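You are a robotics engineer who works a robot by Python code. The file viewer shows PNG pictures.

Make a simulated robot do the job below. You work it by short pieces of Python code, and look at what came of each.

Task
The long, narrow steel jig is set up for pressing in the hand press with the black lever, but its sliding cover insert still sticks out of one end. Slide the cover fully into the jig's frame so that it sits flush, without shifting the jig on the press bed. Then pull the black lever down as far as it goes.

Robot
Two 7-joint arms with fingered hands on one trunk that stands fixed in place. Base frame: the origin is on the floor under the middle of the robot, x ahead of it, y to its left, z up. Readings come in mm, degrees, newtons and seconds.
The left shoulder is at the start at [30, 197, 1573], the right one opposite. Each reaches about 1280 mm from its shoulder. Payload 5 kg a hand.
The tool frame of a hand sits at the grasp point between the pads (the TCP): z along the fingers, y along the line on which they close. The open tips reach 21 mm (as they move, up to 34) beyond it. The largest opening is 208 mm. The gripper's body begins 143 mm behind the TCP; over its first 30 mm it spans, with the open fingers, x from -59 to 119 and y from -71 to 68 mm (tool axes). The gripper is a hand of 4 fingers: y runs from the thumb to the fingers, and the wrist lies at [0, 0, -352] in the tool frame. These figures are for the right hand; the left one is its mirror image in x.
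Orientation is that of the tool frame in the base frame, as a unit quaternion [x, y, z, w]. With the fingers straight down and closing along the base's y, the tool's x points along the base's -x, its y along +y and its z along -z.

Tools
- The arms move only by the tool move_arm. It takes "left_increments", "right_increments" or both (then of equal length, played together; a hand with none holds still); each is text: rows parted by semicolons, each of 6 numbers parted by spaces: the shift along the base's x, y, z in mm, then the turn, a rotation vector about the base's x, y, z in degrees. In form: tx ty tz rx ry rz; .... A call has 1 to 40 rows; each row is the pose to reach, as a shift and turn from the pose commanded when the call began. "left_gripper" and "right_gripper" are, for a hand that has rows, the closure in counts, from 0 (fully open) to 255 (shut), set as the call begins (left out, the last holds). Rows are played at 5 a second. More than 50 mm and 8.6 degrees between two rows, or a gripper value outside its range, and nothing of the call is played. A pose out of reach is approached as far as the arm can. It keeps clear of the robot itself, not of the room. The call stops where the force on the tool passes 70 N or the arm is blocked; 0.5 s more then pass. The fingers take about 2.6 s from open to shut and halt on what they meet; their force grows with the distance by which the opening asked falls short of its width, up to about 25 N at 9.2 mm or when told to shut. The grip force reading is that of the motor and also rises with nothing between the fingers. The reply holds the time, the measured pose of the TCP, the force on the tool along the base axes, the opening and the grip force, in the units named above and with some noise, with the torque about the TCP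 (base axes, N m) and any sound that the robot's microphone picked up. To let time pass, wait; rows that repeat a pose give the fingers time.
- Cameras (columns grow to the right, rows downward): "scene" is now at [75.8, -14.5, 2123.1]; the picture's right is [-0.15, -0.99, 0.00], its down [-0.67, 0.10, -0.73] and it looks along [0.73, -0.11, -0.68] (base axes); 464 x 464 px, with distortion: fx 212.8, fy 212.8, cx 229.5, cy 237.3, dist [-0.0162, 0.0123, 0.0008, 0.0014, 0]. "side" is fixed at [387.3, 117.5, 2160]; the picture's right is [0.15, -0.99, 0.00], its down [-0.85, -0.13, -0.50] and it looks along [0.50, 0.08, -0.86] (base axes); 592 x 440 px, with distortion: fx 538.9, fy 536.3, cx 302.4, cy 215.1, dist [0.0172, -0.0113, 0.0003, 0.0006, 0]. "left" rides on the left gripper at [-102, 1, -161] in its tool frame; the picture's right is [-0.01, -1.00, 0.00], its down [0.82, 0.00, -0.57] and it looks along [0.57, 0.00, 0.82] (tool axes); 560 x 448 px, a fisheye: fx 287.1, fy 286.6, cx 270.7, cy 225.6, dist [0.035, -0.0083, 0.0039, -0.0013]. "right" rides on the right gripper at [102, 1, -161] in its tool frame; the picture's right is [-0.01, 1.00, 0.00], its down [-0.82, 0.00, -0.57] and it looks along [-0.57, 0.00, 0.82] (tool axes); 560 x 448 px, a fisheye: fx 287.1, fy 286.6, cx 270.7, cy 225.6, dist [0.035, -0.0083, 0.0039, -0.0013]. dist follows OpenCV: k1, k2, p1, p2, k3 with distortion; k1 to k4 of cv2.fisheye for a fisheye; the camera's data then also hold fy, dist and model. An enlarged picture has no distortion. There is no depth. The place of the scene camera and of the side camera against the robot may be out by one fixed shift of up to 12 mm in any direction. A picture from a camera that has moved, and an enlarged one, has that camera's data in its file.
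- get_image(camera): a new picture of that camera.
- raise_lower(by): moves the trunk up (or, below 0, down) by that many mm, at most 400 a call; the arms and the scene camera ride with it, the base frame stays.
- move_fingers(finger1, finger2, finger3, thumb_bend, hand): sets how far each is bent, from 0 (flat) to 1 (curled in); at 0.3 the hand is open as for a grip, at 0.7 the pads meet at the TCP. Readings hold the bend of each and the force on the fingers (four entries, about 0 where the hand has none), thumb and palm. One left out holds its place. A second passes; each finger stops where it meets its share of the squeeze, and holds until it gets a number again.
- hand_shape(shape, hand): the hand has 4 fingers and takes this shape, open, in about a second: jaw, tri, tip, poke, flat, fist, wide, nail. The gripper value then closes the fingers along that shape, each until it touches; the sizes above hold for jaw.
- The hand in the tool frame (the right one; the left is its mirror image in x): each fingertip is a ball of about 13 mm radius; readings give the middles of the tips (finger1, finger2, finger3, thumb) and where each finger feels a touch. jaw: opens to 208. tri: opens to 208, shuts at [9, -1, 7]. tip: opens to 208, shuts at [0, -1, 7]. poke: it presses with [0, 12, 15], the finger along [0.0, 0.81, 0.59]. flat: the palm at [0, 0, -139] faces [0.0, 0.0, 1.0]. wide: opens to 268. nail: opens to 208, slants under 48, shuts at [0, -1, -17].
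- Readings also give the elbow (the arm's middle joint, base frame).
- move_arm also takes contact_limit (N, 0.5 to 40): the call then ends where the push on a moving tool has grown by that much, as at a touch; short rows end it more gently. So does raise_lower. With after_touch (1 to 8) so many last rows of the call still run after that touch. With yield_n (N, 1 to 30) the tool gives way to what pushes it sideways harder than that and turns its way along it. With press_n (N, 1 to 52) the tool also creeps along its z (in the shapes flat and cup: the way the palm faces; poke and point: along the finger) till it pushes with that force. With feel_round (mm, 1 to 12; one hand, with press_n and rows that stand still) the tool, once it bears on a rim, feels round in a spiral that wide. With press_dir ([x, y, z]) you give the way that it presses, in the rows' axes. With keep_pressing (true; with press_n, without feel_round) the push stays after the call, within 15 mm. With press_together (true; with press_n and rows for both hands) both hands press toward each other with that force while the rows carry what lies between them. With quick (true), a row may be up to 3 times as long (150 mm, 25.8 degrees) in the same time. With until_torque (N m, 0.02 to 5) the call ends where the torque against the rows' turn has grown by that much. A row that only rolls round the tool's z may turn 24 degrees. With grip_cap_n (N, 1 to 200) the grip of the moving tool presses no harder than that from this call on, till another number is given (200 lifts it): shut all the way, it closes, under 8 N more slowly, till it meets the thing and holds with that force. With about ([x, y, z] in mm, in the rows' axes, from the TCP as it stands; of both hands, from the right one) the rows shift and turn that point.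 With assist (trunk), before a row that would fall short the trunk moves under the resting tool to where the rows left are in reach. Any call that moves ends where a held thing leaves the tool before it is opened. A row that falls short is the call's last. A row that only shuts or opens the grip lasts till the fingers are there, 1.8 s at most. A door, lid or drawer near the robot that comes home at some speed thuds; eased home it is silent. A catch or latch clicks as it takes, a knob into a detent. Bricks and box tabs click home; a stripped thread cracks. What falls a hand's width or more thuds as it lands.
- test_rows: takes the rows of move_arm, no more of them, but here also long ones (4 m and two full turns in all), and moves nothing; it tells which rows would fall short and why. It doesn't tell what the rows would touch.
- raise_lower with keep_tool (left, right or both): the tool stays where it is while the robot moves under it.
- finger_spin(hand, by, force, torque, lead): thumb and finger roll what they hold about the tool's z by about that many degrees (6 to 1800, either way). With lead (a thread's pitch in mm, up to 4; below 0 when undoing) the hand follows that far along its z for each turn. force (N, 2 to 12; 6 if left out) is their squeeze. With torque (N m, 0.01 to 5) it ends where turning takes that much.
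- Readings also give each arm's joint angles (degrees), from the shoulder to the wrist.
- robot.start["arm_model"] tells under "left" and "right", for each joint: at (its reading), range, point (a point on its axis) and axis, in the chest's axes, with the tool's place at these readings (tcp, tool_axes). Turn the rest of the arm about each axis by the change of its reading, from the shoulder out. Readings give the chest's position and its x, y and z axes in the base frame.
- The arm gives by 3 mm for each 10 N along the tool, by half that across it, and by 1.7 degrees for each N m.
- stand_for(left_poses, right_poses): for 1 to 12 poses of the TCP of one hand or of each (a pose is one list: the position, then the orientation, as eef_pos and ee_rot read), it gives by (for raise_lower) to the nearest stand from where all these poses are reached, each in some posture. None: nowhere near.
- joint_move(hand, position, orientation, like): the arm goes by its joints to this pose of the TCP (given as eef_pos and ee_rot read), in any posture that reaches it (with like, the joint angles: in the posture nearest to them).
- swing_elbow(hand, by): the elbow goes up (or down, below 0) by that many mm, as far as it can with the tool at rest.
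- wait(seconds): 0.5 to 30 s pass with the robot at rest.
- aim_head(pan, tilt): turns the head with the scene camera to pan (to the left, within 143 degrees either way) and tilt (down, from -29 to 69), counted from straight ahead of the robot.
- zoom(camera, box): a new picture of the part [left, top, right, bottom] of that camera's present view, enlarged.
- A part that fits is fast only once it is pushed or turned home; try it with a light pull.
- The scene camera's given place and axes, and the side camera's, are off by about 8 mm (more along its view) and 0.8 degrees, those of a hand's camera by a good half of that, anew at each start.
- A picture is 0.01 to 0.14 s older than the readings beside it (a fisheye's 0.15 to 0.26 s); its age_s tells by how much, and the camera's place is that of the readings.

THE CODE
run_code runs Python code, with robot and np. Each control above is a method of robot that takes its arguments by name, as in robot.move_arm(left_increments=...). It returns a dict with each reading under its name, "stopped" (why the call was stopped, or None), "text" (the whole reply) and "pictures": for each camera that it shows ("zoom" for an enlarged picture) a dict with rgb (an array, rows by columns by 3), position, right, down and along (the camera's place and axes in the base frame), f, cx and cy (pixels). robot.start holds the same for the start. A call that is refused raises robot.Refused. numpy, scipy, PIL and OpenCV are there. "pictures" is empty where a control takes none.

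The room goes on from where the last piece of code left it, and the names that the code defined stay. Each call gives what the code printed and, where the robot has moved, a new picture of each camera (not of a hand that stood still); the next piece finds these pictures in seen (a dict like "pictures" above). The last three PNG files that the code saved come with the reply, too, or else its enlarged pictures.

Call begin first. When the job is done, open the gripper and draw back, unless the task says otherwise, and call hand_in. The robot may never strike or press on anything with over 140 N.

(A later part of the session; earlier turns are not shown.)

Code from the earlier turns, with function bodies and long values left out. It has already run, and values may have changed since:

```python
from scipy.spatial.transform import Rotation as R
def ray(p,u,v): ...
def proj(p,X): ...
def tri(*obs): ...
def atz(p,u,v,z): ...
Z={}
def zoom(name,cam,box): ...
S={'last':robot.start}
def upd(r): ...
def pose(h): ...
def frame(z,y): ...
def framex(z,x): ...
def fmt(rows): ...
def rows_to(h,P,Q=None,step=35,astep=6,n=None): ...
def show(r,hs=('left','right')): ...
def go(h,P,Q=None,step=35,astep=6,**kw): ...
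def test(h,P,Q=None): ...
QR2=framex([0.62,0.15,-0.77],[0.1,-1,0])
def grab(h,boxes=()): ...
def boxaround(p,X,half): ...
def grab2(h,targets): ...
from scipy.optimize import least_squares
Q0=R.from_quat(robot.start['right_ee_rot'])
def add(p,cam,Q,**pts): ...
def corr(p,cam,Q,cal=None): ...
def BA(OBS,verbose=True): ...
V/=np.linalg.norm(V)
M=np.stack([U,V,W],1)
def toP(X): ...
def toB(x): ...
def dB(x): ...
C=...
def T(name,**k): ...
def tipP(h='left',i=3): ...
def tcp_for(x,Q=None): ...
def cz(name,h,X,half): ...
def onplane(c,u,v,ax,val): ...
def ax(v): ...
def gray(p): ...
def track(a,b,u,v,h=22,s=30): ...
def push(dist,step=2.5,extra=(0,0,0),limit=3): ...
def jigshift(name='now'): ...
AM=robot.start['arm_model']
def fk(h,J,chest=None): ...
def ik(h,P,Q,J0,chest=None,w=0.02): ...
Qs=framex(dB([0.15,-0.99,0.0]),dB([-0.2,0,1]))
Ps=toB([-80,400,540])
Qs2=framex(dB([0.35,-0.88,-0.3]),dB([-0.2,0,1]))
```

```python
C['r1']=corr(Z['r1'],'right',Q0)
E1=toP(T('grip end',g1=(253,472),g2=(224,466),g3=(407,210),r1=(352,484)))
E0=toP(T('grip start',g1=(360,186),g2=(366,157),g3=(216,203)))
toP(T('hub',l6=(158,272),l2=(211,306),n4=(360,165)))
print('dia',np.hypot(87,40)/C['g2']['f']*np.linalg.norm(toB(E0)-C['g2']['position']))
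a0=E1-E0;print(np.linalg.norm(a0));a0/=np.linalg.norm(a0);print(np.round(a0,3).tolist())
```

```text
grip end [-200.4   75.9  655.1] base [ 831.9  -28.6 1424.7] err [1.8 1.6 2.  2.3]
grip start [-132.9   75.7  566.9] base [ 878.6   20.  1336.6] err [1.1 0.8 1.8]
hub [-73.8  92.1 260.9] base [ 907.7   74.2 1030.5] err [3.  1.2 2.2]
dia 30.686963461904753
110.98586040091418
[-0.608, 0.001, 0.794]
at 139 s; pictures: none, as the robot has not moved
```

```python
HUB=np.array([-74.5,75.8,259.5]);G0=(E0+E1)/2;G0[1]=75.8;a0[1]=0
n0=np.array([a0[2],0,-a0[0]])
def Rv(th): return R.from_rotvec([0,th,0],degrees=True)   # in (u,v,w): w->u
print(Rv(10).apply([0,0,1]))
def grasp(th,phi,psi=0,back=0,along=0):
    z=np.array([0,-1,0])*np.cos(np.radians(phi))+n0*np.sin(np.radians(phi))
    z=z*np.cos(np.radians(psi))+a0*np.sin(np.radians(psi))
    z=Rv(th).apply(z);a=Rv(th).apply(a0)
    return toB(HUB+Rv(th).apply(G0+a0*along-HUB)-z*back),framex(dB(z),dB(a))
for ch in(1240,1160):
  for phi in(15,30,45):
    print('phi',phi,'chest',ch)
    J=np.array(S['last']['left_joint angles'])
    for th,back in((0,80),(0,0),(30,0),(60,0),(80,0),(100,0),(120,0),(140,0)):
        P,Q=grasp(th,phi,0,back);J,e,ea,pts=ik('left',P,Q,J,chest=[4.9,0,ch]);print(' ',th,back,P,J,round(e,1),round(ea,1),pts[3])
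```

```text
[0.2 0.  1. ]
phi 15 chest 1240
  0 80 [ 788.    37.2 1368. ] [  19.2   21.3   22.1  129.9  -36.6  -58.9 -132.6] 0.0 0.0 [ 234.1  394.6 1628.5]
  0 0 [ 855.3   -4.3 1380.6] [  14.1   27.4   22.8  119.8  -32.7  -53.3 -134.7] 0.0 0.0 [ 281.8  378.8 1607.6]
  30 0 [ 985.2  131.7 1379.6] [ 27.4  33.1  30.8  98.3 -52.7 -32.  -88.7] 0.0 0.0 [ 299.6  434.7 1559.5]
  60 0 [1097.4  249.1 1284.7] [ 21.2  45.9  13.2  70.7 -89.2 -33.2 -19.5] 0.0 0.0 [ 380.9  417.8 1483.1]
  80 0 [1147.1  301.  1180.9] [  19.1   60.3    2.    48.2 -101.9  -42.7   18. ] 0.0 0.0 [ 442.8  397.7 1381. ]
  100 0 [1169.2  324.2 1058.9] [  21.1   83.8   -7.1   10.8 -109.7  -54.2   56.4] 3.9 0.8 [ 475.7  366.5 1189.3]
  120 0 [1161.1  315.7  933.2] [  23.1   90.4   -7.    10.7 -107.9  -54.1   69. ] 21.3 4.3 [ 467.2  361.4 1132.4]
  140 0 [1123.8  276.7  819.1] [  24.6   97.1   -7.4   10.7 -105.2  -56.5   81.3] 27.0 5.6 [ 454.   349.9 1077.5]
phi 30 chest 1240
  0 80 [ 783.2   20.6 1356.3] [   8.6   30.9   19.3  133.8  -17.2  -81.6 -147.3] 0.0 0.0 [ 309.6  355.9 1597.9]
  0 0 [ 855.3   -4.3 1380.6] [   6.1   34.    20.   122.7  -15.3  -73.5 -147.1] 0.0 0.0 [ 330.4  340.6 1587.3]
  30 0 [ 985.2  131.7 1379.6] [  18.4   31.7   26.4  105.6  -13.9  -41.9 -119.3] 0.0 0.0 [ 305.6  395.9 1580.5]
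  60 0 [1097.4  249.1 1284.7] [  33.3   46.7   42.8   80.7  -13.4   -9.4 -108.7] 0.0 0.0 [ 355.   468.7 1466.8]
  80 0 [1147.1  301.  1180.9] [  33.3   59.1   44.8   60.2   -8.4   11.3 -105.1] 0.0 0.0 [ 402.7  467.1 1376.5]
  100 0 [1169.2  324.2 1058.9] [ 28.1  74.   43.5  32.3  -5.1  34.4 -98.2] 0.0 0.0 [ 456.8  414.  1270.3]
  120 0 [1161.1  315.7  933.2] [ 23.8  87.8  41.9  10.7  -0.7  49.3 -89.5] 16.7 3.4 [ 479.6  348.8 1171.8]
  140 0 [1123.8  276.7  819.1] [ 25.6  94.   38.1  10.7   7.4  53.2 -80.4] 29.6 6.2 [ 469.1  343.6 1116.1]
phi 45 chest 1240
  0 80 [ 783.3    2.3 1346.3] [  -1.8   43.2   17.8  129.8   -3.8 -103.3 -152.4] 0.0 0.0 [ 386.4  283.3 1551.4]
  0 0 [ 855.3   -4.3 1380.6] [  -2.    42.6   18.1  119.7   -3.2  -92.8 -152. ] 0.0 0.0 [ 383.3  283.2 1554.9]
  30 0 [ 985.2  131.7 1379.6] [   9.1   34.6   24.4  106.8   10.6  -57.1 -135.9] 0.0 0.0 [ 332.6  352.2 1580.3]
  60 0 [1097.4  249.1 1284.7] [  14.2   40.1   21.    83.5   29.   -20.7 -133. ] 0.0 0.0 [ 362.   376.6 1537.9]
  80 0 [1147.1  301.  1180.9] [   5.1   49.5   -3.6   62.8   33.6    8.2 -112.5] 0.0 0.0 [ 419.7  326.6 1489.9]
  100 0 [1169.2  324.2 1058.9] [  9.3  67.6 -10.7  32.5  31.5  36.1 -91.6] 0.0 0.0 [ 480.8  322.5 1347.5]
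  120 0 [1161.1  315.7  933.2] [ 15.2  83.7  -9.5  10.7  32.4  51.4 -78.3] 21.8 4.4 [ 491.   324.7 1205.8]
  140 0 [1123.8  276.7  819.1] [ 18.5  89.8  -3.2  10.7  33.1  56.2 -71.7] 39.7 8.5 [ 482.4  327.1 1149.5]
phi 15 chest 1160
  0 80 [ 788.    37.2 1368. ] [  19.2   13.5   25.3  127.2  -35.9  -50.6 -126.1] 0.0 0.0 [ 176.9  382.2 1579.4]
  0 0 [ 855.3   -4.3 1380.6] [  13.8   21.    25.6  117.1  -31.7  -45.3 -130.2] 0.0 0.0 [ 235.8  373.9 1557.6]
  30 0 [ 985.2  131.7 1379.6] [ 29.8  29.8  37.6  94.7 -57.  -24.1 -82.2] 0.0 0.0 [ 274.7  435.8 1498.4]
  60 0 [1097.4  249.1 1284.7] [ 18.6  41.9  12.2  67.7 -97.3 -31.8  -7.3] 0.0 0.0 [ 365.1  405.3 1434.6]
  80 0 [1147.1  301.  1180.9] [  17.3   56.     1.8   46.8 -107.5  -42.5   26.7] 0.0 0.0 [ 431.9  391.8 1336.9]
  100 0 [1169.2  324.2 1058.9] [  19.7   79.    -5.9   11.  -114.3  -55.5   62.3] 1.2 0.3 [ 477.8  368.5 1151.5]
  120 0 [1161.1  315.7  933.2] [  22.    85.8   -5.7   10.7 -112.1  -56.4   74.6] 13.8 2.9 [ 473.2  366.5 1091.2]
  140 0 [1123.8  276.7  819.1] [  23.8   92.6   -4.6   10.7 -110.5  -59.5   86.6] 15.1 3.3 [ 463.6  357.5 1033.8]
phi 30 chest 1160
  0 80 [ 783.2   20.6 1356.3] [   8.    21.8   22.4  132.6  -12.6  -72.2 -145.1] 0.0 0.0 [ 244.5  355.9 1560.6]
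  0 0 [ 855.3   -4.3 1380.6] [   5.4   26.5   22.7  121.1  -11.3  -65.1 -146.3] 0.0 0.0 [ 279.6  343.2 1544.7]
  30 0 [ 985.2  131.7 1379.6] [  18.1   26.8   29.2  102.3   -9.8  -34.  -120.6] 0.0 0.0 [ 273.4  390.5 1527.3]
  60 0 [1097.4  249.1 1284.7] [  29.7   41.5   40.6   77.2   -4.3   -3.5 -112.6] 0.0 0.0 [ 340.3  447.7 1428.2]
  80 0 [1147.1  301.  1180.9] [  28.3   53.    37.9   57.4    0.4   16.  -105.7] 0.0 0.0 [ 396.7  442.8 1349.3]
  100 0 [1169.2  324.2 1058.9] [ 24.6  68.1  35.   31.5   2.4  37.7 -95.7] 0.0 0.0 [ 455.7  403.5 1240.9]
  120 0 [1161.1  315.7  933.2] [ 21.8  82.6  33.7  10.7   5.7  52.8 -85.6] 12.4 2.6 [ 483.1  351.6 1132.4]
  140 0 [1123.8  276.7  819.1] [ 23.9  89.2  32.2  10.7  12.   57.3 -76.4] 20.8 4.5 [ 476.5  349.1 1074.6]
phi 45 chest 1160
  0 80 [ 783.3    2.3 1346.3] [  -3.    33.9   20.5  130.     1.4  -95.  -152.7] 0.0 0.0 [ 329.2  295.7 1523.9]
  0 0 [ 855.3   -4.3 1380.6] [  -3.1   35.    20.3  119.1    1.1  -85.2 -153. ] 0.0 0.0 [ 335.8  292.8 1519. ]
  30 0 [ 985.2  131.7 1379.6] [   6.9   29.1   24.8  103.7   16.8  -50.  -139.7] 0.0 0.0 [ 296.8  346.1 1531.8]
  60 0 [1097.4  249.1 1284.7] [   6.    35.3   11.7   79.4   44.6  -13.8 -142.6] 0.0 0.0 [ 339.9  343.8 1497.5]
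  80 0 [1147.1  301.  1180.9] [  -3.7   47.4  -18.1   58.6   39.6   16.9 -109. ] 0.0 0.0 [ 409.7  286.2 1441.4]
  100 0 [1169.2  324.2 1058.9] [  5.5  66.  -21.9  27.4  38.3  43.7 -87.7] 0.0 0.0 [ 479.3  306.5 1289.7]
  120 0 [1161.1  315.7  933.2] [ 12.9  79.3 -19.2  10.7  40.4  55.8 -75.5] 20.0 4.3 [ 492.1  325.8 1166.2]
  140 0 [1123.8  276.7  819.1] [ 16.3  85.4 -13.5  10.7  42.3  61.2 -68.9] 33.3 7.5 [ 487.6  330.8 1108.6]
at 139 s; pictures: none, as the robot has not moved
```

```python
PHI=25
P,Q=grasp(0,PHI,0,110)
test('left',P,Q)
go('left',P,Q,step=25,astep=4)
r=upd(robot.wait(seconds=1))
P,Q=grasp(0,PHI,0,0)
go('left',P,Q,step=12,contact_limit=6)
r=upd(robot.wait(seconds=1));show(r,('left',))
p,q=pose('left');print('bar in tool',q.inv().apply(toB(G0)-p),q.inv().apply(dB(a0))*100)
```

```text
every row is in reach
left fingertips at the last pose, as now bent (base frame): [[756.0, -43.0, 1260.0], [742.0, -60.0, 1289.0], [725.0, -76.0, 1318.0], [784.0, 133.0, 1420.0]]
t 142.1 stopped None
left [ 755.8   39.1 1348. ] F [-1.2 -0.4  0. ] T [-0.01, -0.04, 0.0] gap 207.9 J [  23.3   26.9   30.6  138.5  -23.9  -74.7 -148.4] elb [ 265.6  405.2 1601.2]
t 148.2 stopped None
left [ 855.2   -4.  1385. ] F [-0.6  0.   0.2] T [0.02, 0.0, 0.01] gap 207.9 J [  16.9   32.4   31.1  123.2  -20.   -65.1 -149.5] elb [ 312.   388.8 1579. ]
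t 149.2 stopped None
left [ 855.7   -3.6 1385.1] F [ 0.2  0.1 -1.5] T [-0.01, 0.02, 0.0] gap 207.9 J [  17.    32.4   31.1  123.1  -20.   -65.  -149.4] elb [ 312.   388.8 1579. ]
bar in tool [-3.1  3.1 -1.3] [100.   -0.2   0.3]
at 149 s; pictures: scene, left, side
```

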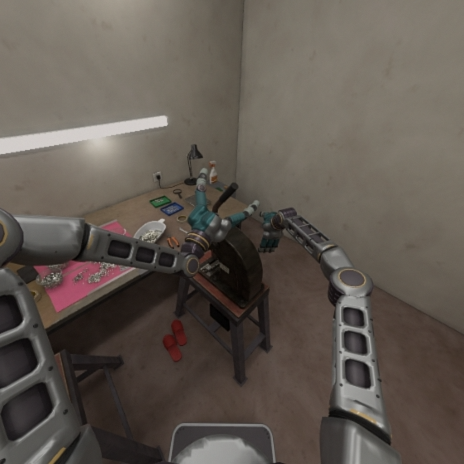

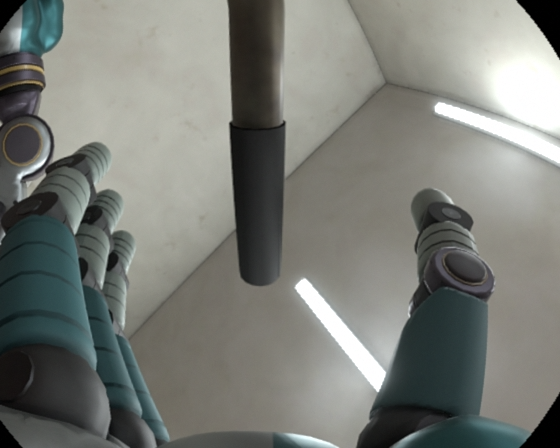

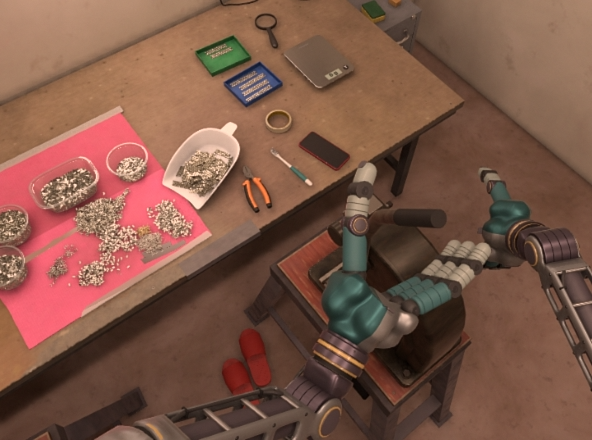

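```python
P,Q=grasp(0,PHI,0,3)
go('left',P,Q,step=3)
r=upd(robot.wait(seconds=0.6))
p,q=pose('left');print('bar in tool',q.inv().apply(toB(G0)-p))
r=upd(robot.move_arm(left_increments='; '.join(['0 0 0 0 0 0']*14),left_gripper=255))
r=upd(robot.wait(seconds=1));print(r['text'])
cz('now','right',[0,-30,15],45);s=jigshift()
```

```text
t 150.3 stopped None
left [ 853.9   -4.1 1380.8] F [ 1.1  0.5 -0.3] T [-0.02, 0.04, 0.0] gap 207.9 J [  17.2   32.6   30.9  123.4  -20.9  -65.2 -149. ] elb [ 311.6  388.5 1579.5]
bar in tool [-0.5 -0.2  1.2]
time_s: 159.6
left_eef_pos: [854.6, -5.8, 1379.8]
left_ee_rot: [0.531, -0.299, 0.789, -0.075]
left_contact_force: [2.0, -0.1, 2.0]
left_mean force: [1.88, -0.27, 1.87]
left_wrist_torque: [0.03, 0.03, -0.04]
left_finger_gap: 26.6
left_grip_force: 24.7
left_shape: jaw
left_bend: [0.66, 0.66, 0.65, 0.65]
left_finger forces: [7.1, 8.3, 6.3, 0.1, 24.0, 0.1]
left_fingertips: [[-37.3, 24.5, 7.8], [0.0, 25.6, 9.1], [36.6, 25.1, 8.3], [-0.7, -26.9, 5.3]]
left_touch: [[-37.0, 14.6, 5.0], [0.0, 15.2, 5.0], [36.7, 15.0, 4.9], [0.1, -15.1, 3.2]]
left_joint angles: [17.2, 32.5, 30.9, 123.3, -20.9, -65.0, -149.0]
left_elbow: [311.4, 388.2, 1577.8]
right_eef_pos: [1129.9, -230.3, 958.9]
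right_ee_rot: [0.706, -0.622, 0.194, -0.276]
right_contact_force: [-0.2, -0.4, -0.5]
right_mean force: [0.1, 0.09, 0.08]
right_wrist_torque: [0.02, 0.02, -0.03]
right_finger_gap: 207.8
right_grip_force: 0.0
right_shape: jaw
right_bend: [0.3, 0.3, 0.3, 0.3]
right_finger forces: [0.1, 0.0, 0.1, 0.0, 0.0, 0.1]
right_fingertips: [[37.5, 116.3, 9.8], [0.6, 117.0, 7.4], [-37.2, 116.6, 7.9], [-0.2, -119.7, 6.1]]
right_joint angles: [24.3, 76.7, 60.0, 45.9, -82.6, 45.2, -167.7]
right_elbow: [476.1, -376.8, 1269.3]
trunk travel left (down, up): [-93.0, 397.0]
chest position: [6.9, -1.6, 1239.6]
chest axes: [[1.0, 0.0, -0.0051], [0.0, 1.0, 0.0004], [0.0051, -0.0004, 1.0]]
head pan, tilt: [-0.1, 40.0]
jig shift mm [0.02, -1.22, 0.0] match 0.97 0.99 0.99
at 160 s; pictures: scene, left, side, 280_zoom.png
```

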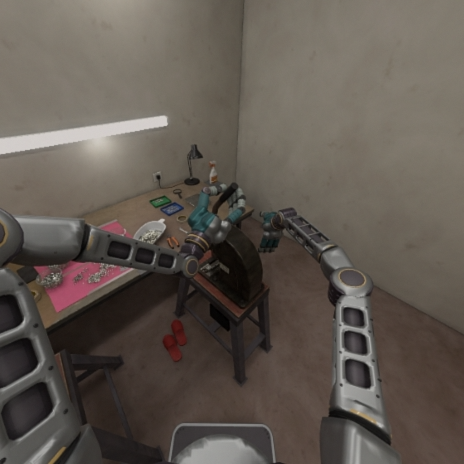

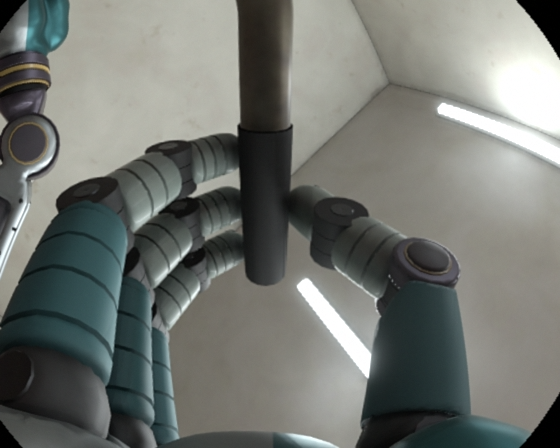

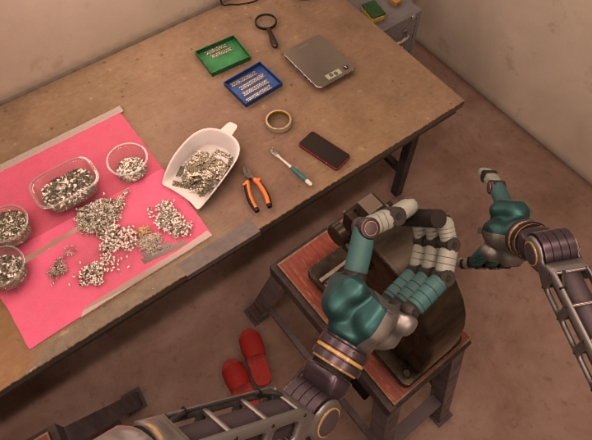

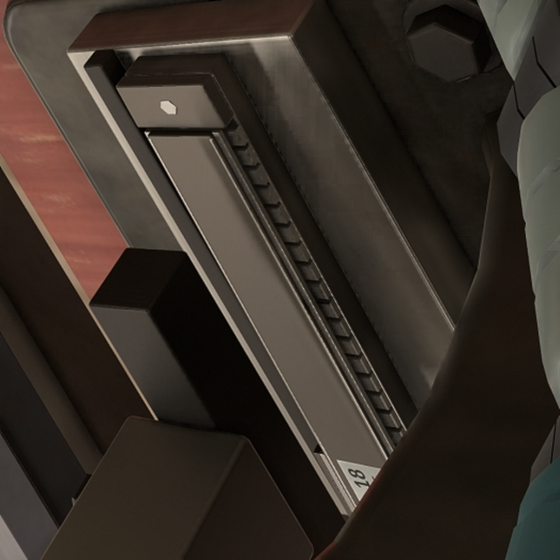

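```python
P_GR=toP(pose('left')[0])
def ang(p):
    a=p-HUB;b=P_GR-HUB;return np.degrees(np.arctan2(a[0],a[2])-np.arctan2(b[0],b[2]))
def status():
    r=S['last'];p=toP(pose('left')[0]);th=ang(p);rad=p-HUB;rad[1]=0;Rr=np.linalg.norm(rad);rad/=Rr;tan=np.array([rad[2],0,-rad[0]])
    F=np.array(r.get('left_mean force',r['left_contact_force']))@M
    print('th %.1f R %.1f v %.1f  Ftan %.1f Frad %.1f Fv %.1f'%(th,Rr,p[1],F@tan,F@rad,F[1]),'T',r['left_wrist_torque'],'ff',r['left_finger forces'],'gap',r['left_finger_gap'],'J',np.array(r['left_joint angles']))
    print('  touch',r.get('left_touch'),[l for l in r['text'].split('\n') if 'sound' in l])
    return th,F@tan,F@rad,F[1]
def turn(d,step=1.0,limit=15,dr=0,dv=0):
    p=toP(pose('left')[0]);n=int(np.ceil(abs(d)/step));rows=[]
    rad=p-HUB;rad[1]=0;rad/=np.linalg.norm(rad)
    for k in range(1,n+1):
        a=d*k/n;f=k/n
        rows.append(np.r_[dB(Rv(a).apply(p-HUB+f*(dr*rad+np.array([0,dv,0])))-(p-HUB)),V*a])
    r=upd(robot.move_arm(left_increments=fmt(rows),contact_limit=limit));st=r['stopped']
    print('stopped',st,[l for l in r['text'].split('\n') if 'sound' in l or 'heard' in l])
    upd(robot.wait(seconds=0.8));return st,status()
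status()
turn(8)
cz('now','right',[0,-30,15],45);s=jigshift()
```

```text
th 0.0 R 363.0 v 75.2  Ftan 1.7 Frad 1.3 Fv -1.3 T [0.03, 0.05, -0.04] ff [7.1, 8.3, 6.3, 0.0, 24.1, 0.0] gap 26.6 J [  17.2   32.5   30.9  123.3  -20.9  -65.  -149. ]
  touch [[-36.3, 14.8, 5.3], [-0.2, 15.3, 5.2], [37.3, 14.6, 5.2], [0.3, -15.1, 2.1]] []
stopped stopped in row 3 (left hand): the force on the tool changed by as much as was asked; the commanded pose now lies on the row's line, as far along as the tool got []
th 0.4 R 365.0 v 74.8  Ftan -1.3 Frad 2.6 Fv -3.7 T [0.04, -0.07, 0.0] ff [7.9, 9.7, 8.2, 0.0, 22.4, 0.0] gap 25.1 J [  16.8   32.1   31.   123.3  -19.4  -64.4 -148. ]
  touch [[-37.1, 14.9, 4.7], [0.5, 15.6, 5.0], [37.2, 16.8, 4.1], [-0.4, -14.6, 2.6]] []
jig shift mm [0.12, -1.22, 0.0] match 0.98 0.99 0.99
at 163 s; pictures: scene, side, 286_zoom.png
```

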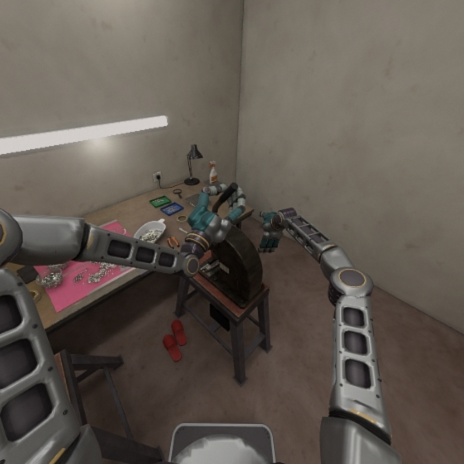

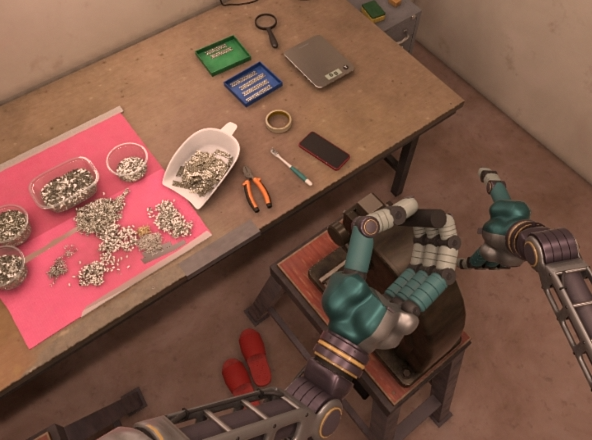

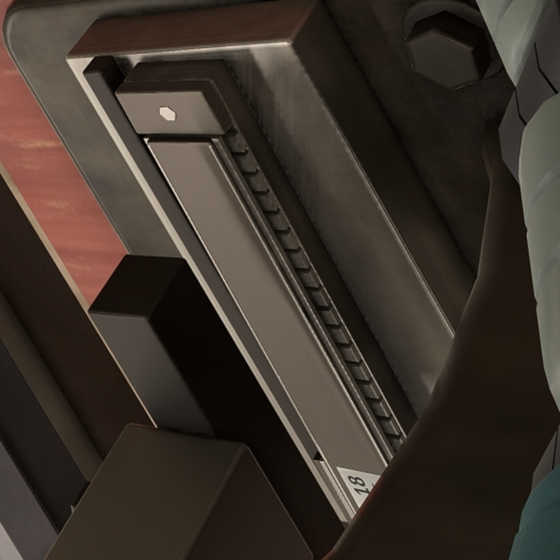

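```python
turn(-8,step=0.7)
cz('now','right',[0,-30,15],45);s=jigshift()
print(track(Z['ref'],Z['now'],150,315),track(Z['ref'],Z['now'],292,42))
```

```text
stopped None []
th -7.2 R 362.1 v 75.0  Ftan 4.4 Frad 0.5 Fv -5.8 T [0.0, -0.07, 0.13] ff [7.5, 9.2, 7.7, 0.0, 22.6, 0.0] gap 24.9 J [  13.3   34.7   28.5  126.4  -20.9  -71.9 -156.4]
  touch [[-36.7, 13.2, 4.3], [-0.8, 16.1, 4.9], [37.6, 15.9, 4.4], [0.3, -14.9, 2.6]] []
jig shift mm [0.02, -1.18, 0.0] match 0.99 1.0 0.99
(array([ 5.4, -8.4], dtype=float32), 0.9967743158340454) (array([-0.3,  0.1], dtype=float32), 0.997006893157959)
at 167 s; pictures: scene, left, side, 292_zoom.png
```

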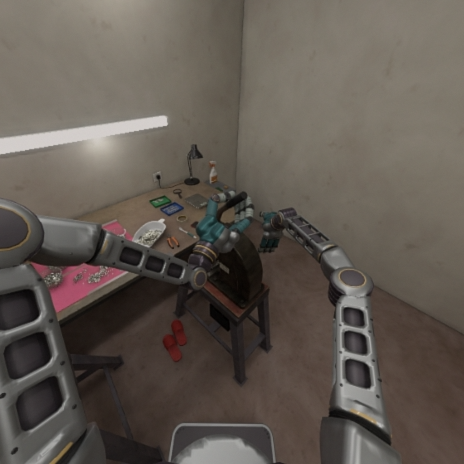

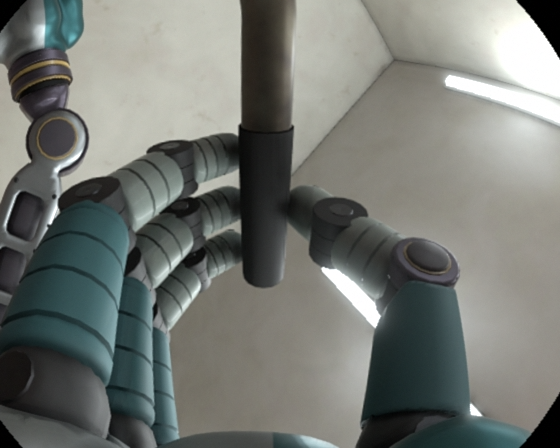

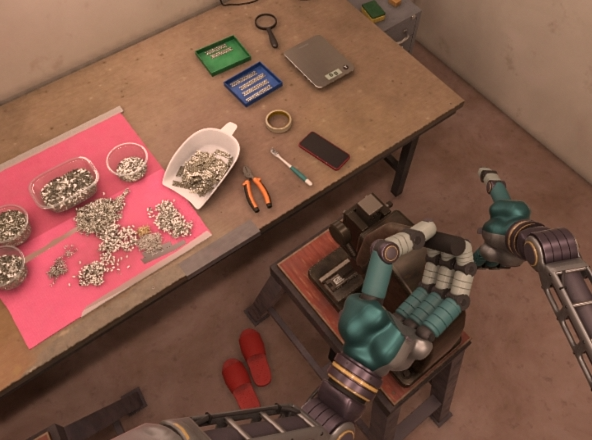

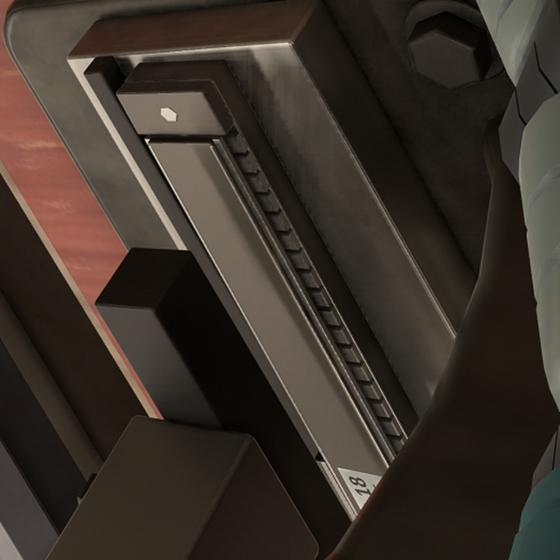

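```python
def punchdrop(name='now',s=60):
    d,m=track(Z['ref'],Z[name],150,315,h=18,s=s);b,_=track(Z['ref'],Z[name],292,42)
    d=d-b
    X=onplane('ref',150,315,2,71);uv0=proj(C['ref'],toB(X))[0]
    ds=np.arange(-5,40,0.05);uv=proj(C['ref'],[toB(X-[0,0,k]) for k in ds])-uv0
    e=np.linalg.norm(uv-d,axis=1);print('punch drop',round(ds[e.argmin()],2),'px err',round(e.min(),1),'match',round(m,2),X);return ds[e.argmin()]
punchdrop()
for ch in(1240,1450):
  for phi in(25,0,-25):
    print('phi',phi,'chest',ch)
    J=np.array(S['last']['left_joint angles'])
    for th in(-7,-20,-35,-50,-65,-80):
        P,Q=grasp(th,phi,0,0);J,e,ea,pts=ik('left',P,Q,J,chest=[4.9,0,ch]);print(' ',th,P,J,round(e,1),round(ea,1),pts[3],pts[5])
```

```text
punch drop 3.35 px err 0.1 match 1.0 [ -7.3 -58.8  71. ]
phi 25 chest 1240
  -7 [ 826.1  -34.7 1366.8] [  13.4   35.5   28.   125.3  -21.9  -71.6 -156.6] 0.0 0.0 [ 335.4  370.6 1568.6] [ 522.   109.  1262.6]
  -20 [ 776.   -87.2 1327.9] [   8.6   41.9   23.9  128.6  -26.7  -82.7 -171.4] 0.0 0.0 [ 377.7  342.  1539.1] [ 490.    75.5 1202.5]
  -35 [ 727.5 -138.  1264.2] [ -18.5   49.6   -6.5  129.   -25.3 -102.1 -172. ] 0.0 0.0 [ 403.7  178.3 1542.6] [ 465.8   50.1 1122.3]
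  -50 [ 692.  -175.1 1184.5] [ -35.6   64.3  -25.8  126.   -18.7 -115.  -172. ] 5.2 1.6 [ 405.    24.5 1487.5] [ 458.    41.5 1047.2]
  -65 [ 671.9 -196.1 1094.2] [ -46.9   77.3  -37.4  122.5   -9.2 -115.  -172. ] 27.1 8.1 [ 373.3  -87.8 1420.6] [ 460.7   33.9 1002.8]
  -80 [ 668.7 -199.5  999.4] [ -65.5  118.   -57.8  111.8   36.9 -115.  -145.5] 12.0 3.9 [ 233.3 -225.3 1134.3] [471.2  51.3 881.6]
phi 0 chest 1240
  -7 [ 826.1  -34.7 1366.8] [  20.2   24.5   28.3  116.8  -54.7  -39.  -123.9] 0.0 0.0 [ 255.8  397.3 1614.8] [ 571.6  208.6 1366.7]
  -20 [ 776.   -87.2 1327.9] [  12.6   25.1   23.8  125.2  -42.2  -45.4 -149.2] 0.0 0.0 [ 267.1  371.8 1620.6] [ 521.6  156.2 1327.9]
  -35 [ 727.5 -138.  1264.2] [  -1.6   29.9   11.6  132.1  -33.2  -57.7 -172. ] 0.0 0.0 [ 304.8  315.4 1617.1] [ 473.   105.4 1264.2]
  -50 [ 692.  -175.1 1184.5] [ -40.4   44.6  -29.2  135.2  -26.5  -81.3 -172. ] 0.0 0.0 [ 320.1   97.6 1611.4] [ 437.5   68.2 1184.5]
  -65 [ 671.9 -196.1 1094.2] [ -54.6   67.6  -42.6  133.9  -13.7  -97.7 -172. ] 0.0 0.0 [ 316.8  -83.8 1506.1] [ 417.4   47.2 1094.2]
  -80 [ 668.7 -199.5  999.4] [ -60.6   89.3  -47.3  128.4    1.8 -105.  -172. ] 0.0 0.0 [ 292.3 -189.1 1356.9] [414.2  43.9 999.5]
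phi -25 chest 1240
  -7 [ 826.1  -34.7 1366.8] [  -7.7   24.1   -8.2   95.6 -108.   -49.4  -64.4] 0.0 0.0 [ 263.7  315.8 1643.8] [ 668.9  262.6 1470.9]
  -20 [ 776.   -87.2 1327.9] [ -11.9   19.7   -5.   108.4 -101.   -35.7  -83.7] 0.0 0.0 [ 228.6  309.8 1664. ] [ 600.8  191.3 1453.3]
  -35 [ 727.5 -138.  1264.2] [ -22.5   19.4   -8.8  120.7  -72.1  -25.7 -123.2] 0.0 0.0 [ 216.8  279.9 1676.2] [ 527.9  115.1 1406.1]
  -50 [ 692.  -175.1 1184.5] [ -44.5   27.1  -26.9  129.9  -36.5  -33.7 -163.2] 0.0 0.0 [ 224.1  182.7 1680.8] [ 466.    50.3 1333.2]
  -65 [ 671.9 -196.1 1094.2] [ -65.2   47.9  -45.6  134.6  -20.4  -52.2 -172. ] 0.0 0.0 [ 215.9   -9.6 1633.8] [ 419.2    1.3 1239.5]
  -80 [ 668.7 -199.5  999.4] [ -74.7   73.7  -50.8  134.1   -4.6  -65.3 -172. ] 0.0 0.0 [ 185.8 -181.4 1494.3] [ 390.7  -28.5 1131.6]
phi 25 chest 1450
  -7 [ 826.1  -34.7 1366.8] [  15.    58.5   18.9  120.1  -35.1  -86.6 -161.5] 0.0 0.0 [ 448.1  361.7 1619.8] [ 522.   109.  1262.6]
  -20 [ 776.   -87.2 1327.9] [   5.5   64.9    9.3  119.7  -37.2  -98.7 -172. ] 0.0 0.0 [ 479.8  286.7 1592.6] [ 490.    75.5 1202.5]
  -35 [ 727.5 -138.  1264.2] [ -15.1   75.3  -11.4  115.5  -28.2 -115.  -172. ] 3.3 0.9 [ 489.1  115.7 1566.3] [ 468.5   52.3 1127.6]
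  -50 [ 692.  -175.1 1184.5] [ -27.3   84.7  -23.4  110.3  -19.5 -115.  -172. ] 29.8 8.1 [ 464.3    5.7 1525.8] [ 473.7   42.7 1083.7]
  -65 [ 671.9 -196.1 1094.2] [ -56.7  118.   -46.3  100.6   33.5 -115.  -147.5] 18.1 5.7 [ 279.9 -194.1 1326.5] [448.7  24.5 979.1]
  -80 [ 668.7 -199.5  999.4] [ -44.9  118.   -44.9   91.4   14.1 -115.  -172. ] 32.1 9.7 [ 339.8 -140.2 1306. ] [475.5  46.6 927. ]
phi 0 chest 1450
  -7 [ 826.1  -34.7 1366.8] [  19.2   43.8   18.   118.   -53.5  -54.5 -141.1] 0.0 0.0 [ 374.9  404.4 1713. ] [ 571.6  208.6 1366.8]
  -20 [ 776.   -87.2 1327.9] [  13.3   47.6   14.6  124.   -45.9  -62.2 -163.1] 0.0 0.0 [ 403.5  368.9 1699. ] [ 521.6  156.2 1327.9]
  -35 [ 727.5 -138.  1264.2] [ -12.1   56.    -9.9  126.8  -36.5  -83.2 -172. ] 0.0 0.0 [ 442.7  199.3 1696.9] [ 473.   105.4 1264.2]
  -50 [ 692.  -175.1 1184.5] [ -34.1   74.4  -28.4  124.7  -20.7 -101.1 -172. ] 0.0 0.0 [ 431.3   -4.6 1622.2] [ 437.5   68.2 1184.5]
  -65 [ 671.9 -196.1 1094.2] [ -45.7   93.7  -35.9  118.1   -3.  -107.9 -172. ] 0.0 0.0 [ 379.8 -129.  1499.7] [ 417.4   47.2 1094.2]
  -80 [ 668.7 -199.5  999.4] [ -54.1  112.9  -42.   107.7   15.3 -105.8 -172. ] 0.0 0.0 [ 303.8 -187.6 1361.6] [414.2  43.9 999.5]
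phi -25 chest 1450
  -7 [ 826.1  -34.7 1366.8] [  1.6  37.6  -4.4 102.6 -93.5 -49.2 -92.4] 0.0 0.0 [ 355.9  328.7 1778.5] [ 668.9  262.6 1470.9]
  -20 [ 776.   -87.2 1327.9] [  -4.8   35.9   -5.2  114.5  -76.5  -41.8 -119.8] 0.0 0.0 [ 344.8  299.2 1799.4] [ 600.8  191.3 1453.3]
  -35 [ 727.5 -138.  1264.2] [ -18.4   40.3  -13.4  124.3  -49.5  -45.2 -153.5] 0.0 0.0 [ 357.3  219.2 1802.3] [ 527.9  115.1 1406.1]
  -50 [ 692.  -175.1 1184.5] [ -36.2   53.6  -25.7  129.   -28.3  -59.5 -172. ] 0.0 0.0 [ 370.6   70.7 1766.1] [ 466.    50.3 1333.2]
  -65 [ 671.9 -196.1 1094.2] [ -54.8   76.2  -37.4  127.6   -9.5  -73.1 -172. ] 0.0 0.0 [ 324.  -124.9 1654.2] [ 419.2    1.3 1239.5]
  -80 [ 668.7 -199.5  999.4] [ -66.2   98.3  -40.6  120.5   10.4  -75.1 -172. ] 0.0 0.0 [ 244.8 -230.7 1498.6] [ 390.7  -28.5 1131.6]
at 167 s; pictures: none, as the robot has not moved
```

```python
turn(3,step=0.5)
def grasp2(th,phi,psi=0,back=0,along=0):
    P,Q=grasp(th,phi,psi,back,along);return P,Q*R.from_rotvec([0,0,180],degrees=True)
for ch in(1240,1400):
  for phi,psi in((0,0),(-15,0),(-15,-15),(-30,0)):
    print('phi',phi,psi,'chest',ch)
    J=np.array([20,25,28,116,-54,-39,60.])
    for th,b in((0,100),(0,0),(-20,0),(-40,0),(-55,0),(-70,0),(-70,100)):
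        P,Q=grasp2(th,phi,psi,b);J,e,ea,pts=ik('left',P,Q,J,chest=[4.9,0,ch]);print(' ',th,P,J,round(e,1),round(ea,1),pts[3],pts[5])
```

```text
stopped None []
th -4.2 R 362.7 v 75.1  Ftan 4.4 Frad 3.1 Fv -5.7 T [-0.03, -0.1, 0.13] ff [7.6, 8.8, 7.4, 0.1, 22.2, 0.1] gap 25.0 J [  14.8   33.9   29.6  125.2  -20.5  -69.3 -153.2]
  touch [[-36.6, 14.5, 4.7], [0.1, 15.0, 4.7], [37.2, 16.2, 4.4], [0.9, -14.8, 2.6]] []
phi 0 0 chest 1240
  0 [ 783.    64.8 1380.6] [ 28.6  15.6  25.1 120.9 -69.2 -45.9  77. ] 0.0 0.0 [ 185.2  410.  1642.9] [ 528.4  308.1 1380.7]
  0 [ 855.3   -4.3 1380.6] [ 20.3  24.8  26.  111.6 -62.7 -38.3  71.7] 0.0 0.0 [ 257.9  399.6 1612.3] [ 600.7  239.  1380.7]
  -20 [ 776.   -87.2 1327.9] [  9.2  24.5  19.7 125.2 -42.6 -46.5  32.5] 0.0 0.0 [ 265.1  361.  1626.7] [ 521.5  156.1 1328. ]
  -40 [ 714.1 -152.  1239.2] [ -1.1  33.2  13.2 133.7 -30.9 -60.8  -1.4] 0.0 0.0 [ 326.9  310.7 1601.4] [ 459.5   91.2 1239.2]
  -55 [ 683.5 -184.  1155.2] [ -6.5  44.5   8.  135.3 -28.5 -73.2 -22.1] 0.0 0.0 [ 392.7  258.5 1550.1] [ 428.9   59.2 1155.2]
  -70 [ 668.9 -199.2 1062.7] [ -9.8  57.2   2.2 132.5 -29.7 -83.9 -38.8] 0.0 0.0 [ 449.1  202.7 1475.7] [ 414.4   44.  1062.7]
  -70 [ 596.7 -130.1 1062.7] [ -5.4  55.6  -2.2 143.8 -37.  -92.9 -42.6] 0.0 0.0 [ 447.5  240.6 1474.5] [ 342.1  113.1 1062.7]
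phi -15 0 chest 1240
  0 [ 799.6   77.3 1396.4] [  20.6   17.2   14.6  104.2 -103.2  -49.4  111.2] 0.0 0.0 [ 203.8  398.7 1641.1] [ 603.7  364.6 1451.8]
  0 [ 855.3   -4.3 1380.6] [  14.3   25.1   16.8   98.8 -100.3  -41.   109.6] 0.0 0.0 [ 266.2  382.7 1616. ] [ 659.4  283.  1436.1]
  -20 [ 776.   -87.2 1327.9] [  5.7  20.1  15.4 116.4 -74.6 -31.5  66.4] 0.0 0.0 [ 233.7  353.5 1647.3] [ 564.1  183.3 1404.8]
  -40 [ 714.1 -152.  1239.2] [-13.9  23.4   1.5 129.6 -38.2 -38.   15.6] 0.0 0.0 [ 253.   287.7 1657.1] [ 481.9   97.3 1328.1]
  -55 [ 683.5 -184.  1155.2] [-24.3  33.1  -5.8 135.2 -21.6 -52.1 -10.8] 0.0 0.0 [ 303.1  213.7 1636.3] [ 434.9   48.2 1246.3]
  -70 [ 668.9 -199.2 1062.7] [-29.8  47.5 -10.1 136.  -13.3 -68.4 -28. ] 0.0 0.0 [ 364.8  124.  1578.3] [ 404.2   16.  1149.7]
  -70 [ 593.8 -138.1 1087.4] [-19.2  40.2  -3.8 147.  -18.3 -71.  -34.6] 14.3 1.2 [ 353.7  208.8 1596.1] [ 346.8   77.7 1172.2]
phi -15 -15 chest 1240
  0 [ 790.7   63.2 1416.4] [  10.9    8.8   12.7  106.3 -117.6  -32.3  131.6] 0.0 0.0 [ 145.2  367.4 1675.5] [ 563.2  300.6 1542.3]
  0 [ 855.3   -4.3 1380.6] [   6.7   19.1   14.9  100.5 -115.8  -24.5  129.5] 0.0 0.0 [ 226.4  357.2 1649.4] [ 627.8  233.2 1506.6]
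  -20 [ 776.   -87.2 1327.9] [-28.8  15.4 -14.  119.7 -50.2 -19.4  54.9] 0.0 0.0 [ 181.7  283.2 1689.1] [ 518.3  118.6 1451.2]
  -40 [ 714.1 -152.  1239.2] [-57.3  27.  -35.4 133.1 -10.  -40.   11.2] 0.0 0.0 [ 186.   152.5 1693.9] [ 428.3   24.5 1344.9]
  -55 [ 683.5 -184.  1155.2] [-63.5  43.9 -36.4 137.5   3.2 -59.5   0.5] 0.0 0.0 [ 212.5   16.4 1648. ] [ 380.5  -25.6 1239.3]
  -70 [ 668.9 -199.2 1062.7] [-65.1  63.8 -33.7 135.8  14.8 -76.1  -5.6] 0.0 0.0 [ 239.4 -112.2 1544.4] [ 353.1  -54.2 1119.4]
  -70 [ 579.3 -158.  1078.9] [-68.7  62.1 -30.4 147.   20.8 -84.5  -4.9] 12.1 1.1 [ 210.2 -116.7 1558.4] [ 269.   -25.7 1128.1]
phi -30 0 chest 1240
  0 [ 820.1   84.3 1411. ] [   8.5   24.5    0.9   82.6 -122.8  -65.6  133.4] 0.0 0.0 [ 265.4  371.6 1621.8] [ 696.2  396.  1518. ]
  0 [ 855.3   -4.3 1380.6] [   3.4   29.9    2.7   81.9 -121.2  -57.5  132.8] 0.0 0.0 [ 305.3  344.4 1606.2] [ 731.4  307.5 1487.7]
  -20 [ 776.   -87.2 1327.9] [  -2.    20.6    7.6  103.8 -118.9  -34.2  111.9] 0.0 0.0 [ 238.6  332.1 1652.4] [ 621.1  192.  1476.3]
  -40 [ 714.1 -152.  1239.2] [-20.7  19.7  -2.8 120.8 -74.1 -17.4  55.2] 0.0 0.0 [ 220.3  280.1 1674.7] [ 520.1   86.4 1411.1]
  -55 [ 683.5 -184.  1155.2] [-52.4  30.1 -32.4 129.6 -32.3 -29.7  13.4] 0.0 0.0 [ 214.5  142.5 1681.9] [ 457.9   21.3 1331.2]
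  -70 [ 668.9 -199.2 1062.7] [-64.   48.1 -40.3 133.6 -11.9 -45.8  -2.7] 0.0 0.0 [ 220.8  -10.8 1630.8] [ 412.1  -26.7 1230.7]
  -70 [ 596.  -150.2 1110.5] [-70.9  36.4 -45.6 145.5 -11.8 -45.2  -7.4] 0.0 0.0 [ 160.1   57.8 1682.9] [ 339.1   22.4 1278.4]
phi 0 0 chest 1400
  0 [ 783.    64.8 1380.6] [ 31.4  31.6  22.2 123.6 -65.3 -53.1  56.9] 0.0 0.0 [ 281.4  454.6 1719. ] [ 528.4  308.1 1380.7]
  0 [ 855.3   -4.3 1380.6] [ 23.4  38.8  23.3 114.2 -58.7 -47.3  54.3] 0.0 0.0 [ 340.3  424.  1688.7] [ 600.7  239.  1380.7]
  -20 [ 776.   -87.2 1327.9] [ 13.5  42.   17.3 125.5 -44.3 -58.6  19. ] 0.0 0.0 [ 374.2  373.5 1685.7] [ 521.5  156.1 1327.9]
  -40 [ 714.1 -152.  1239.2] [  4.8  53.6  11.1 129.5 -37.5 -72.9 -11.1] 0.0 0.0 [ 439.5  306.  1627. ] [ 459.5   91.2 1239.2]
  -55 [ 683.5 -184.  1155.2] [  0.   65.3   6.1 127.  -36.6 -82.6 -29.3] 0.0 0.0 [ 482.4  247.  1553.7] [ 428.9   59.2 1155.2]
  -70 [ 668.9 -199.2 1062.7] [ -3.2  77.1   0.7 120.1 -37.1 -89.6 -43.4] 0.0 0.0 [ 504.9  192.9 1470.8] [ 414.4   44.  1062.7]
  -70 [ 596.7 -130.1 1062.7] [  0.8  77.   -4.6 129.9 -44.3 -99.  -47.7] 0.0 0.0 [ 505.4  228.4 1458.9] [ 342.1  113.1 1062.7]
phi -15 0 chest 1400
  0 [ 799.6   77.3 1396.4] [ 25.3  28.6  14.5 109.8 -94.9 -49.7  89.6] 0.0 0.0 [ 274.6  430.7 1742. ] [ 603.7  364.6 1451.8]
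  0 [ 855.3   -4.3 1380.6] [ 18.9  36.2  16.7 103.7 -89.6 -42.7  87. ] 0.0 0.0 [ 332.7  405.2 1710.4] [ 659.4  283.  1436.1]
  -20 [ 776.   -87.2 1327.9] [  6.8  33.8   9.8 120.1 -61.3 -41.8  42.4] 0.0 0.0 [ 330.5  350.6 1742.9] [ 564.1  183.3 1404.7]
  -40 [ 714.1 -152.  1239.2] [ -8.5  41.7   0.  129.9 -35.7 -54.5   3.1] 0.0 0.0 [ 376.9  259.7 1727.5] [ 481.9   97.3 1328.1]
  -55 [ 683.5 -184.  1155.2] [-16.2  53.9  -4.3 131.4 -24.  -68.3 -17.8] 0.0 0.0 [ 426.7  175.7 1671.3] [ 434.9   48.2 1246.3]
  -70 [ 668.9 -199.2 1062.7] [-20.7  68.5  -7.5 127.4 -16.9 -80.9 -32.9] 0.0 0.0 [ 463.    94.7 1582.4] [ 404.2   16.  1149.7]
  -70 [ 593.8 -138.1 1087.4] [-18.6  65.9 -10.2 140.4 -20.8 -91.3 -35.4] 0.0 0.0 [ 462.7  120.4 1595.3] [ 329.    77.2 1174.4]
phi -15 -15 chest 1400
  0 [ 790.7   63.2 1416.4] [ 20.2  18.4  17.4 116.  -92.5 -29.8  95.7] 0.0 0.0 [ 213.3  397.3 1797.5] [ 563.2  300.6 1542.3]
  0 [ 855.3   -4.3 1380.6] [ 14.5  29.1  18.5 108.5 -84.2 -23.6  87.8] 0.0 0.0 [ 293.5  383.  1757.1] [ 627.8  233.2 1506.6]
  -20 [ 776.   -87.2 1327.9] [-15.5  28.6  -5.9 125.8 -32.6 -36.1  30.1] 0.0 0.0 [ 288.7  269.7 1799.6] [ 518.2  118.6 1451.2]
  -40 [ 714.1 -152.  1239.2] [-32.1  43.  -13.6 134.3  -7.2 -60.4   0.4] 0.0 0.0 [ 338.1  135.6 1765. ] [ 428.3   24.5 1344.9]
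  -55 [ 683.5 -184.  1155.2] [-38.4  60.1 -14.4 133.2   3.9 -78.9 -11.1] 0.0 0.0 [ 378.1   18.9 1680.9] [ 380.5  -25.6 1239.3]
  -70 [ 668.9 -199.2 1062.7] [-41.4  78.1 -15.  125.8  12.2 -92.  -19.9] 0.0 0.0 [ 394.7  -72.3 1560.9] [ 353.1  -54.2 1119.4]
  -70 [ 579.3 -158.  1078.9] [ -42.5   79.1  -12.5  138.    15.2 -104.9  -17.9] 0.0 0.0 [ 388.4  -83.8 1555.4] [ 263.5  -13.  1135.5]
phi -30 0 chest 1400
  0 [ 820.1   84.3 1411. ] [  12.9   31.8    0.5   91.2 -116.6  -61.3  115.5] 0.0 0.0 [ 312.   387.5 1740. ] [ 696.2  396.  1518. ]
  0 [ 855.3   -4.3 1380.6] [   8.    37.8    2.8   89.3 -113.3  -53.9  114.3] 0.0 0.0 [ 354.6  357.3 1716.8] [ 731.4  307.5 1487.7]
  -20 [ 776.   -87.2 1327.9] [  2.8  31.1   7.1 110.5 -97.1 -32.4  80.4] 0.0 0.0 [ 314.2  336.6 1762.4] [ 621.1  192.  1476.3]
  -40 [ 714.1 -152.  1239.2] [-24.6  35.4 -14.5 124.9 -48.8 -35.1  26.5] 0.0 0.0 [ 317.3  208.9 1786.3] [ 520.1   86.4 1411. ]
  -55 [ 683.5 -184.  1155.2] [-40.3  48.2 -24.5 130.  -23.1 -48.5   2.2] 0.0 0.0 [ 333.7   75.8 1753.7] [ 457.9   21.3 1331.1]
  -70 [ 668.9 -199.2 1062.7] [-48.4  65.1 -26.8 129.1  -4.8 -61.7 -11.3] 0.0 0.0 [ 343.2  -51.4 1668.4] [ 412.1  -26.7 1230.7]
  -70 [ 596.  -150.2 1110.5] [-50.9  57.9 -28.5 142.9  -5.6 -68.1 -12.7] 0.0 0.0 [ 314.2  -25.7 1718.9] [ 339.1   22.4 1278.4]
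at 170 s; pictures: scene, left, side
```

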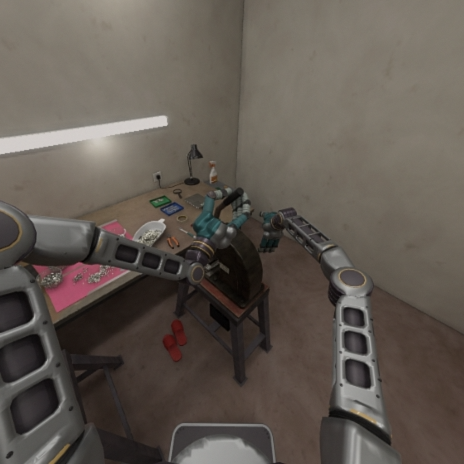

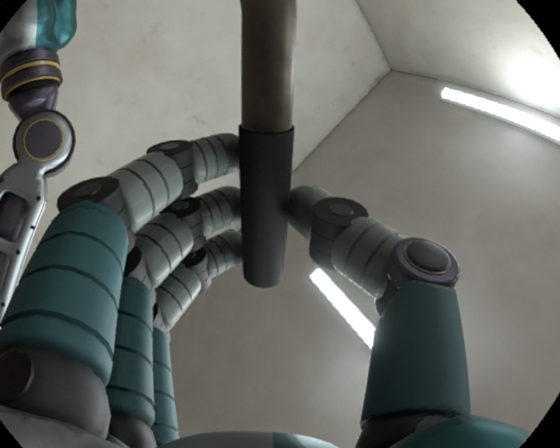

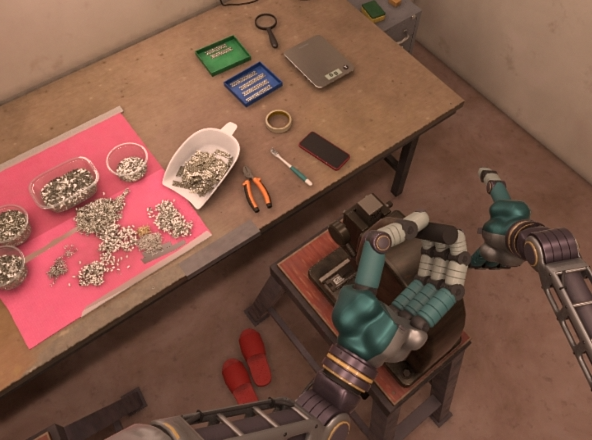

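```python
turn(4.0,step=0.5,limit=6)
r=upd(robot.move_arm(left_increments='; '.join(['0 0 0 0 0 0']*14),left_gripper=0))
r=upd(robot.wait(seconds=0.8));show(r,('left',))
P,Q=grasp(0,PHI,0,110)
go('left',P,Q,step=15,contact_limit=8)
P,Q=grasp(0,0,0,200)
test('left',P,Q)
go('left',P,Q,step=25,astep=4)
test('right',[1090,-340,960],QR2)
```

```text
stopped None []
th -0.3 R 364.4 v 74.9  Ftan 4.5 Frad 1.9 Fv -6.3 T [-0.05, -0.11, 0.18] ff [7.3, 8.7, 8.5, 0.0, 21.6, 0.0] gap 25.0 J [  15.9   32.4   30.2  123.6  -19.4  -65.8 -148.8]
  touch [[-36.6, 14.2, 5.3], [0.2, 15.5, 5.2], [37.3, 15.6, 4.7], [-0.2, -15.5, 2.7]] []
t 180.3 stopped None
left [ 854.1   -6.1 1380.7] F [-0.9 -0.4  0. ] T [-0.02, 0.04, 0.03] gap 206.7 J [  16.    32.3   30.1  123.4  -19.7  -65.3 -148.4] elb [ 311.2  381.4 1580.1]
t 185.2 stopped None
left [ 753.5   37.5 1349.6] F [ 0.4 -0.1  0. ] T [0.0, 0.0, 0.02] gap 206.7 J [  20.9   26.3   28.5  138.8  -23.1  -75.5 -147.8] elb [ 264.9  402.9 1600.3]
every row is in reach
left fingertips at the last pose, as now bent (base frame): [[669.0, 77.0, 1281.0], [653.0, 61.0, 1310.0], [638.0, 45.0, 1339.0], [781.0, 199.0, 1454.0]]
t 187.7 stopped None
left [ 711.6  133.2 1382.3] F [-0.2  0.4  0.7] T [0.0, 0.0, -0.02] gap 206.7 J [ 37.    6.   22.2 128.1 -78.  -55.7 -96.4] elb [ 111.8  395.8 1670.2]
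every row is in reach
right fingertips at the last pose, as now bent (base frame): [[1012.0, -384.0, 876.0], [1005.0, -348.0, 879.0], [999.0, -312.0, 882.0], [1186.0, -330.0, 1031.0]]
at 188 s; pictures: scene, left, side
```

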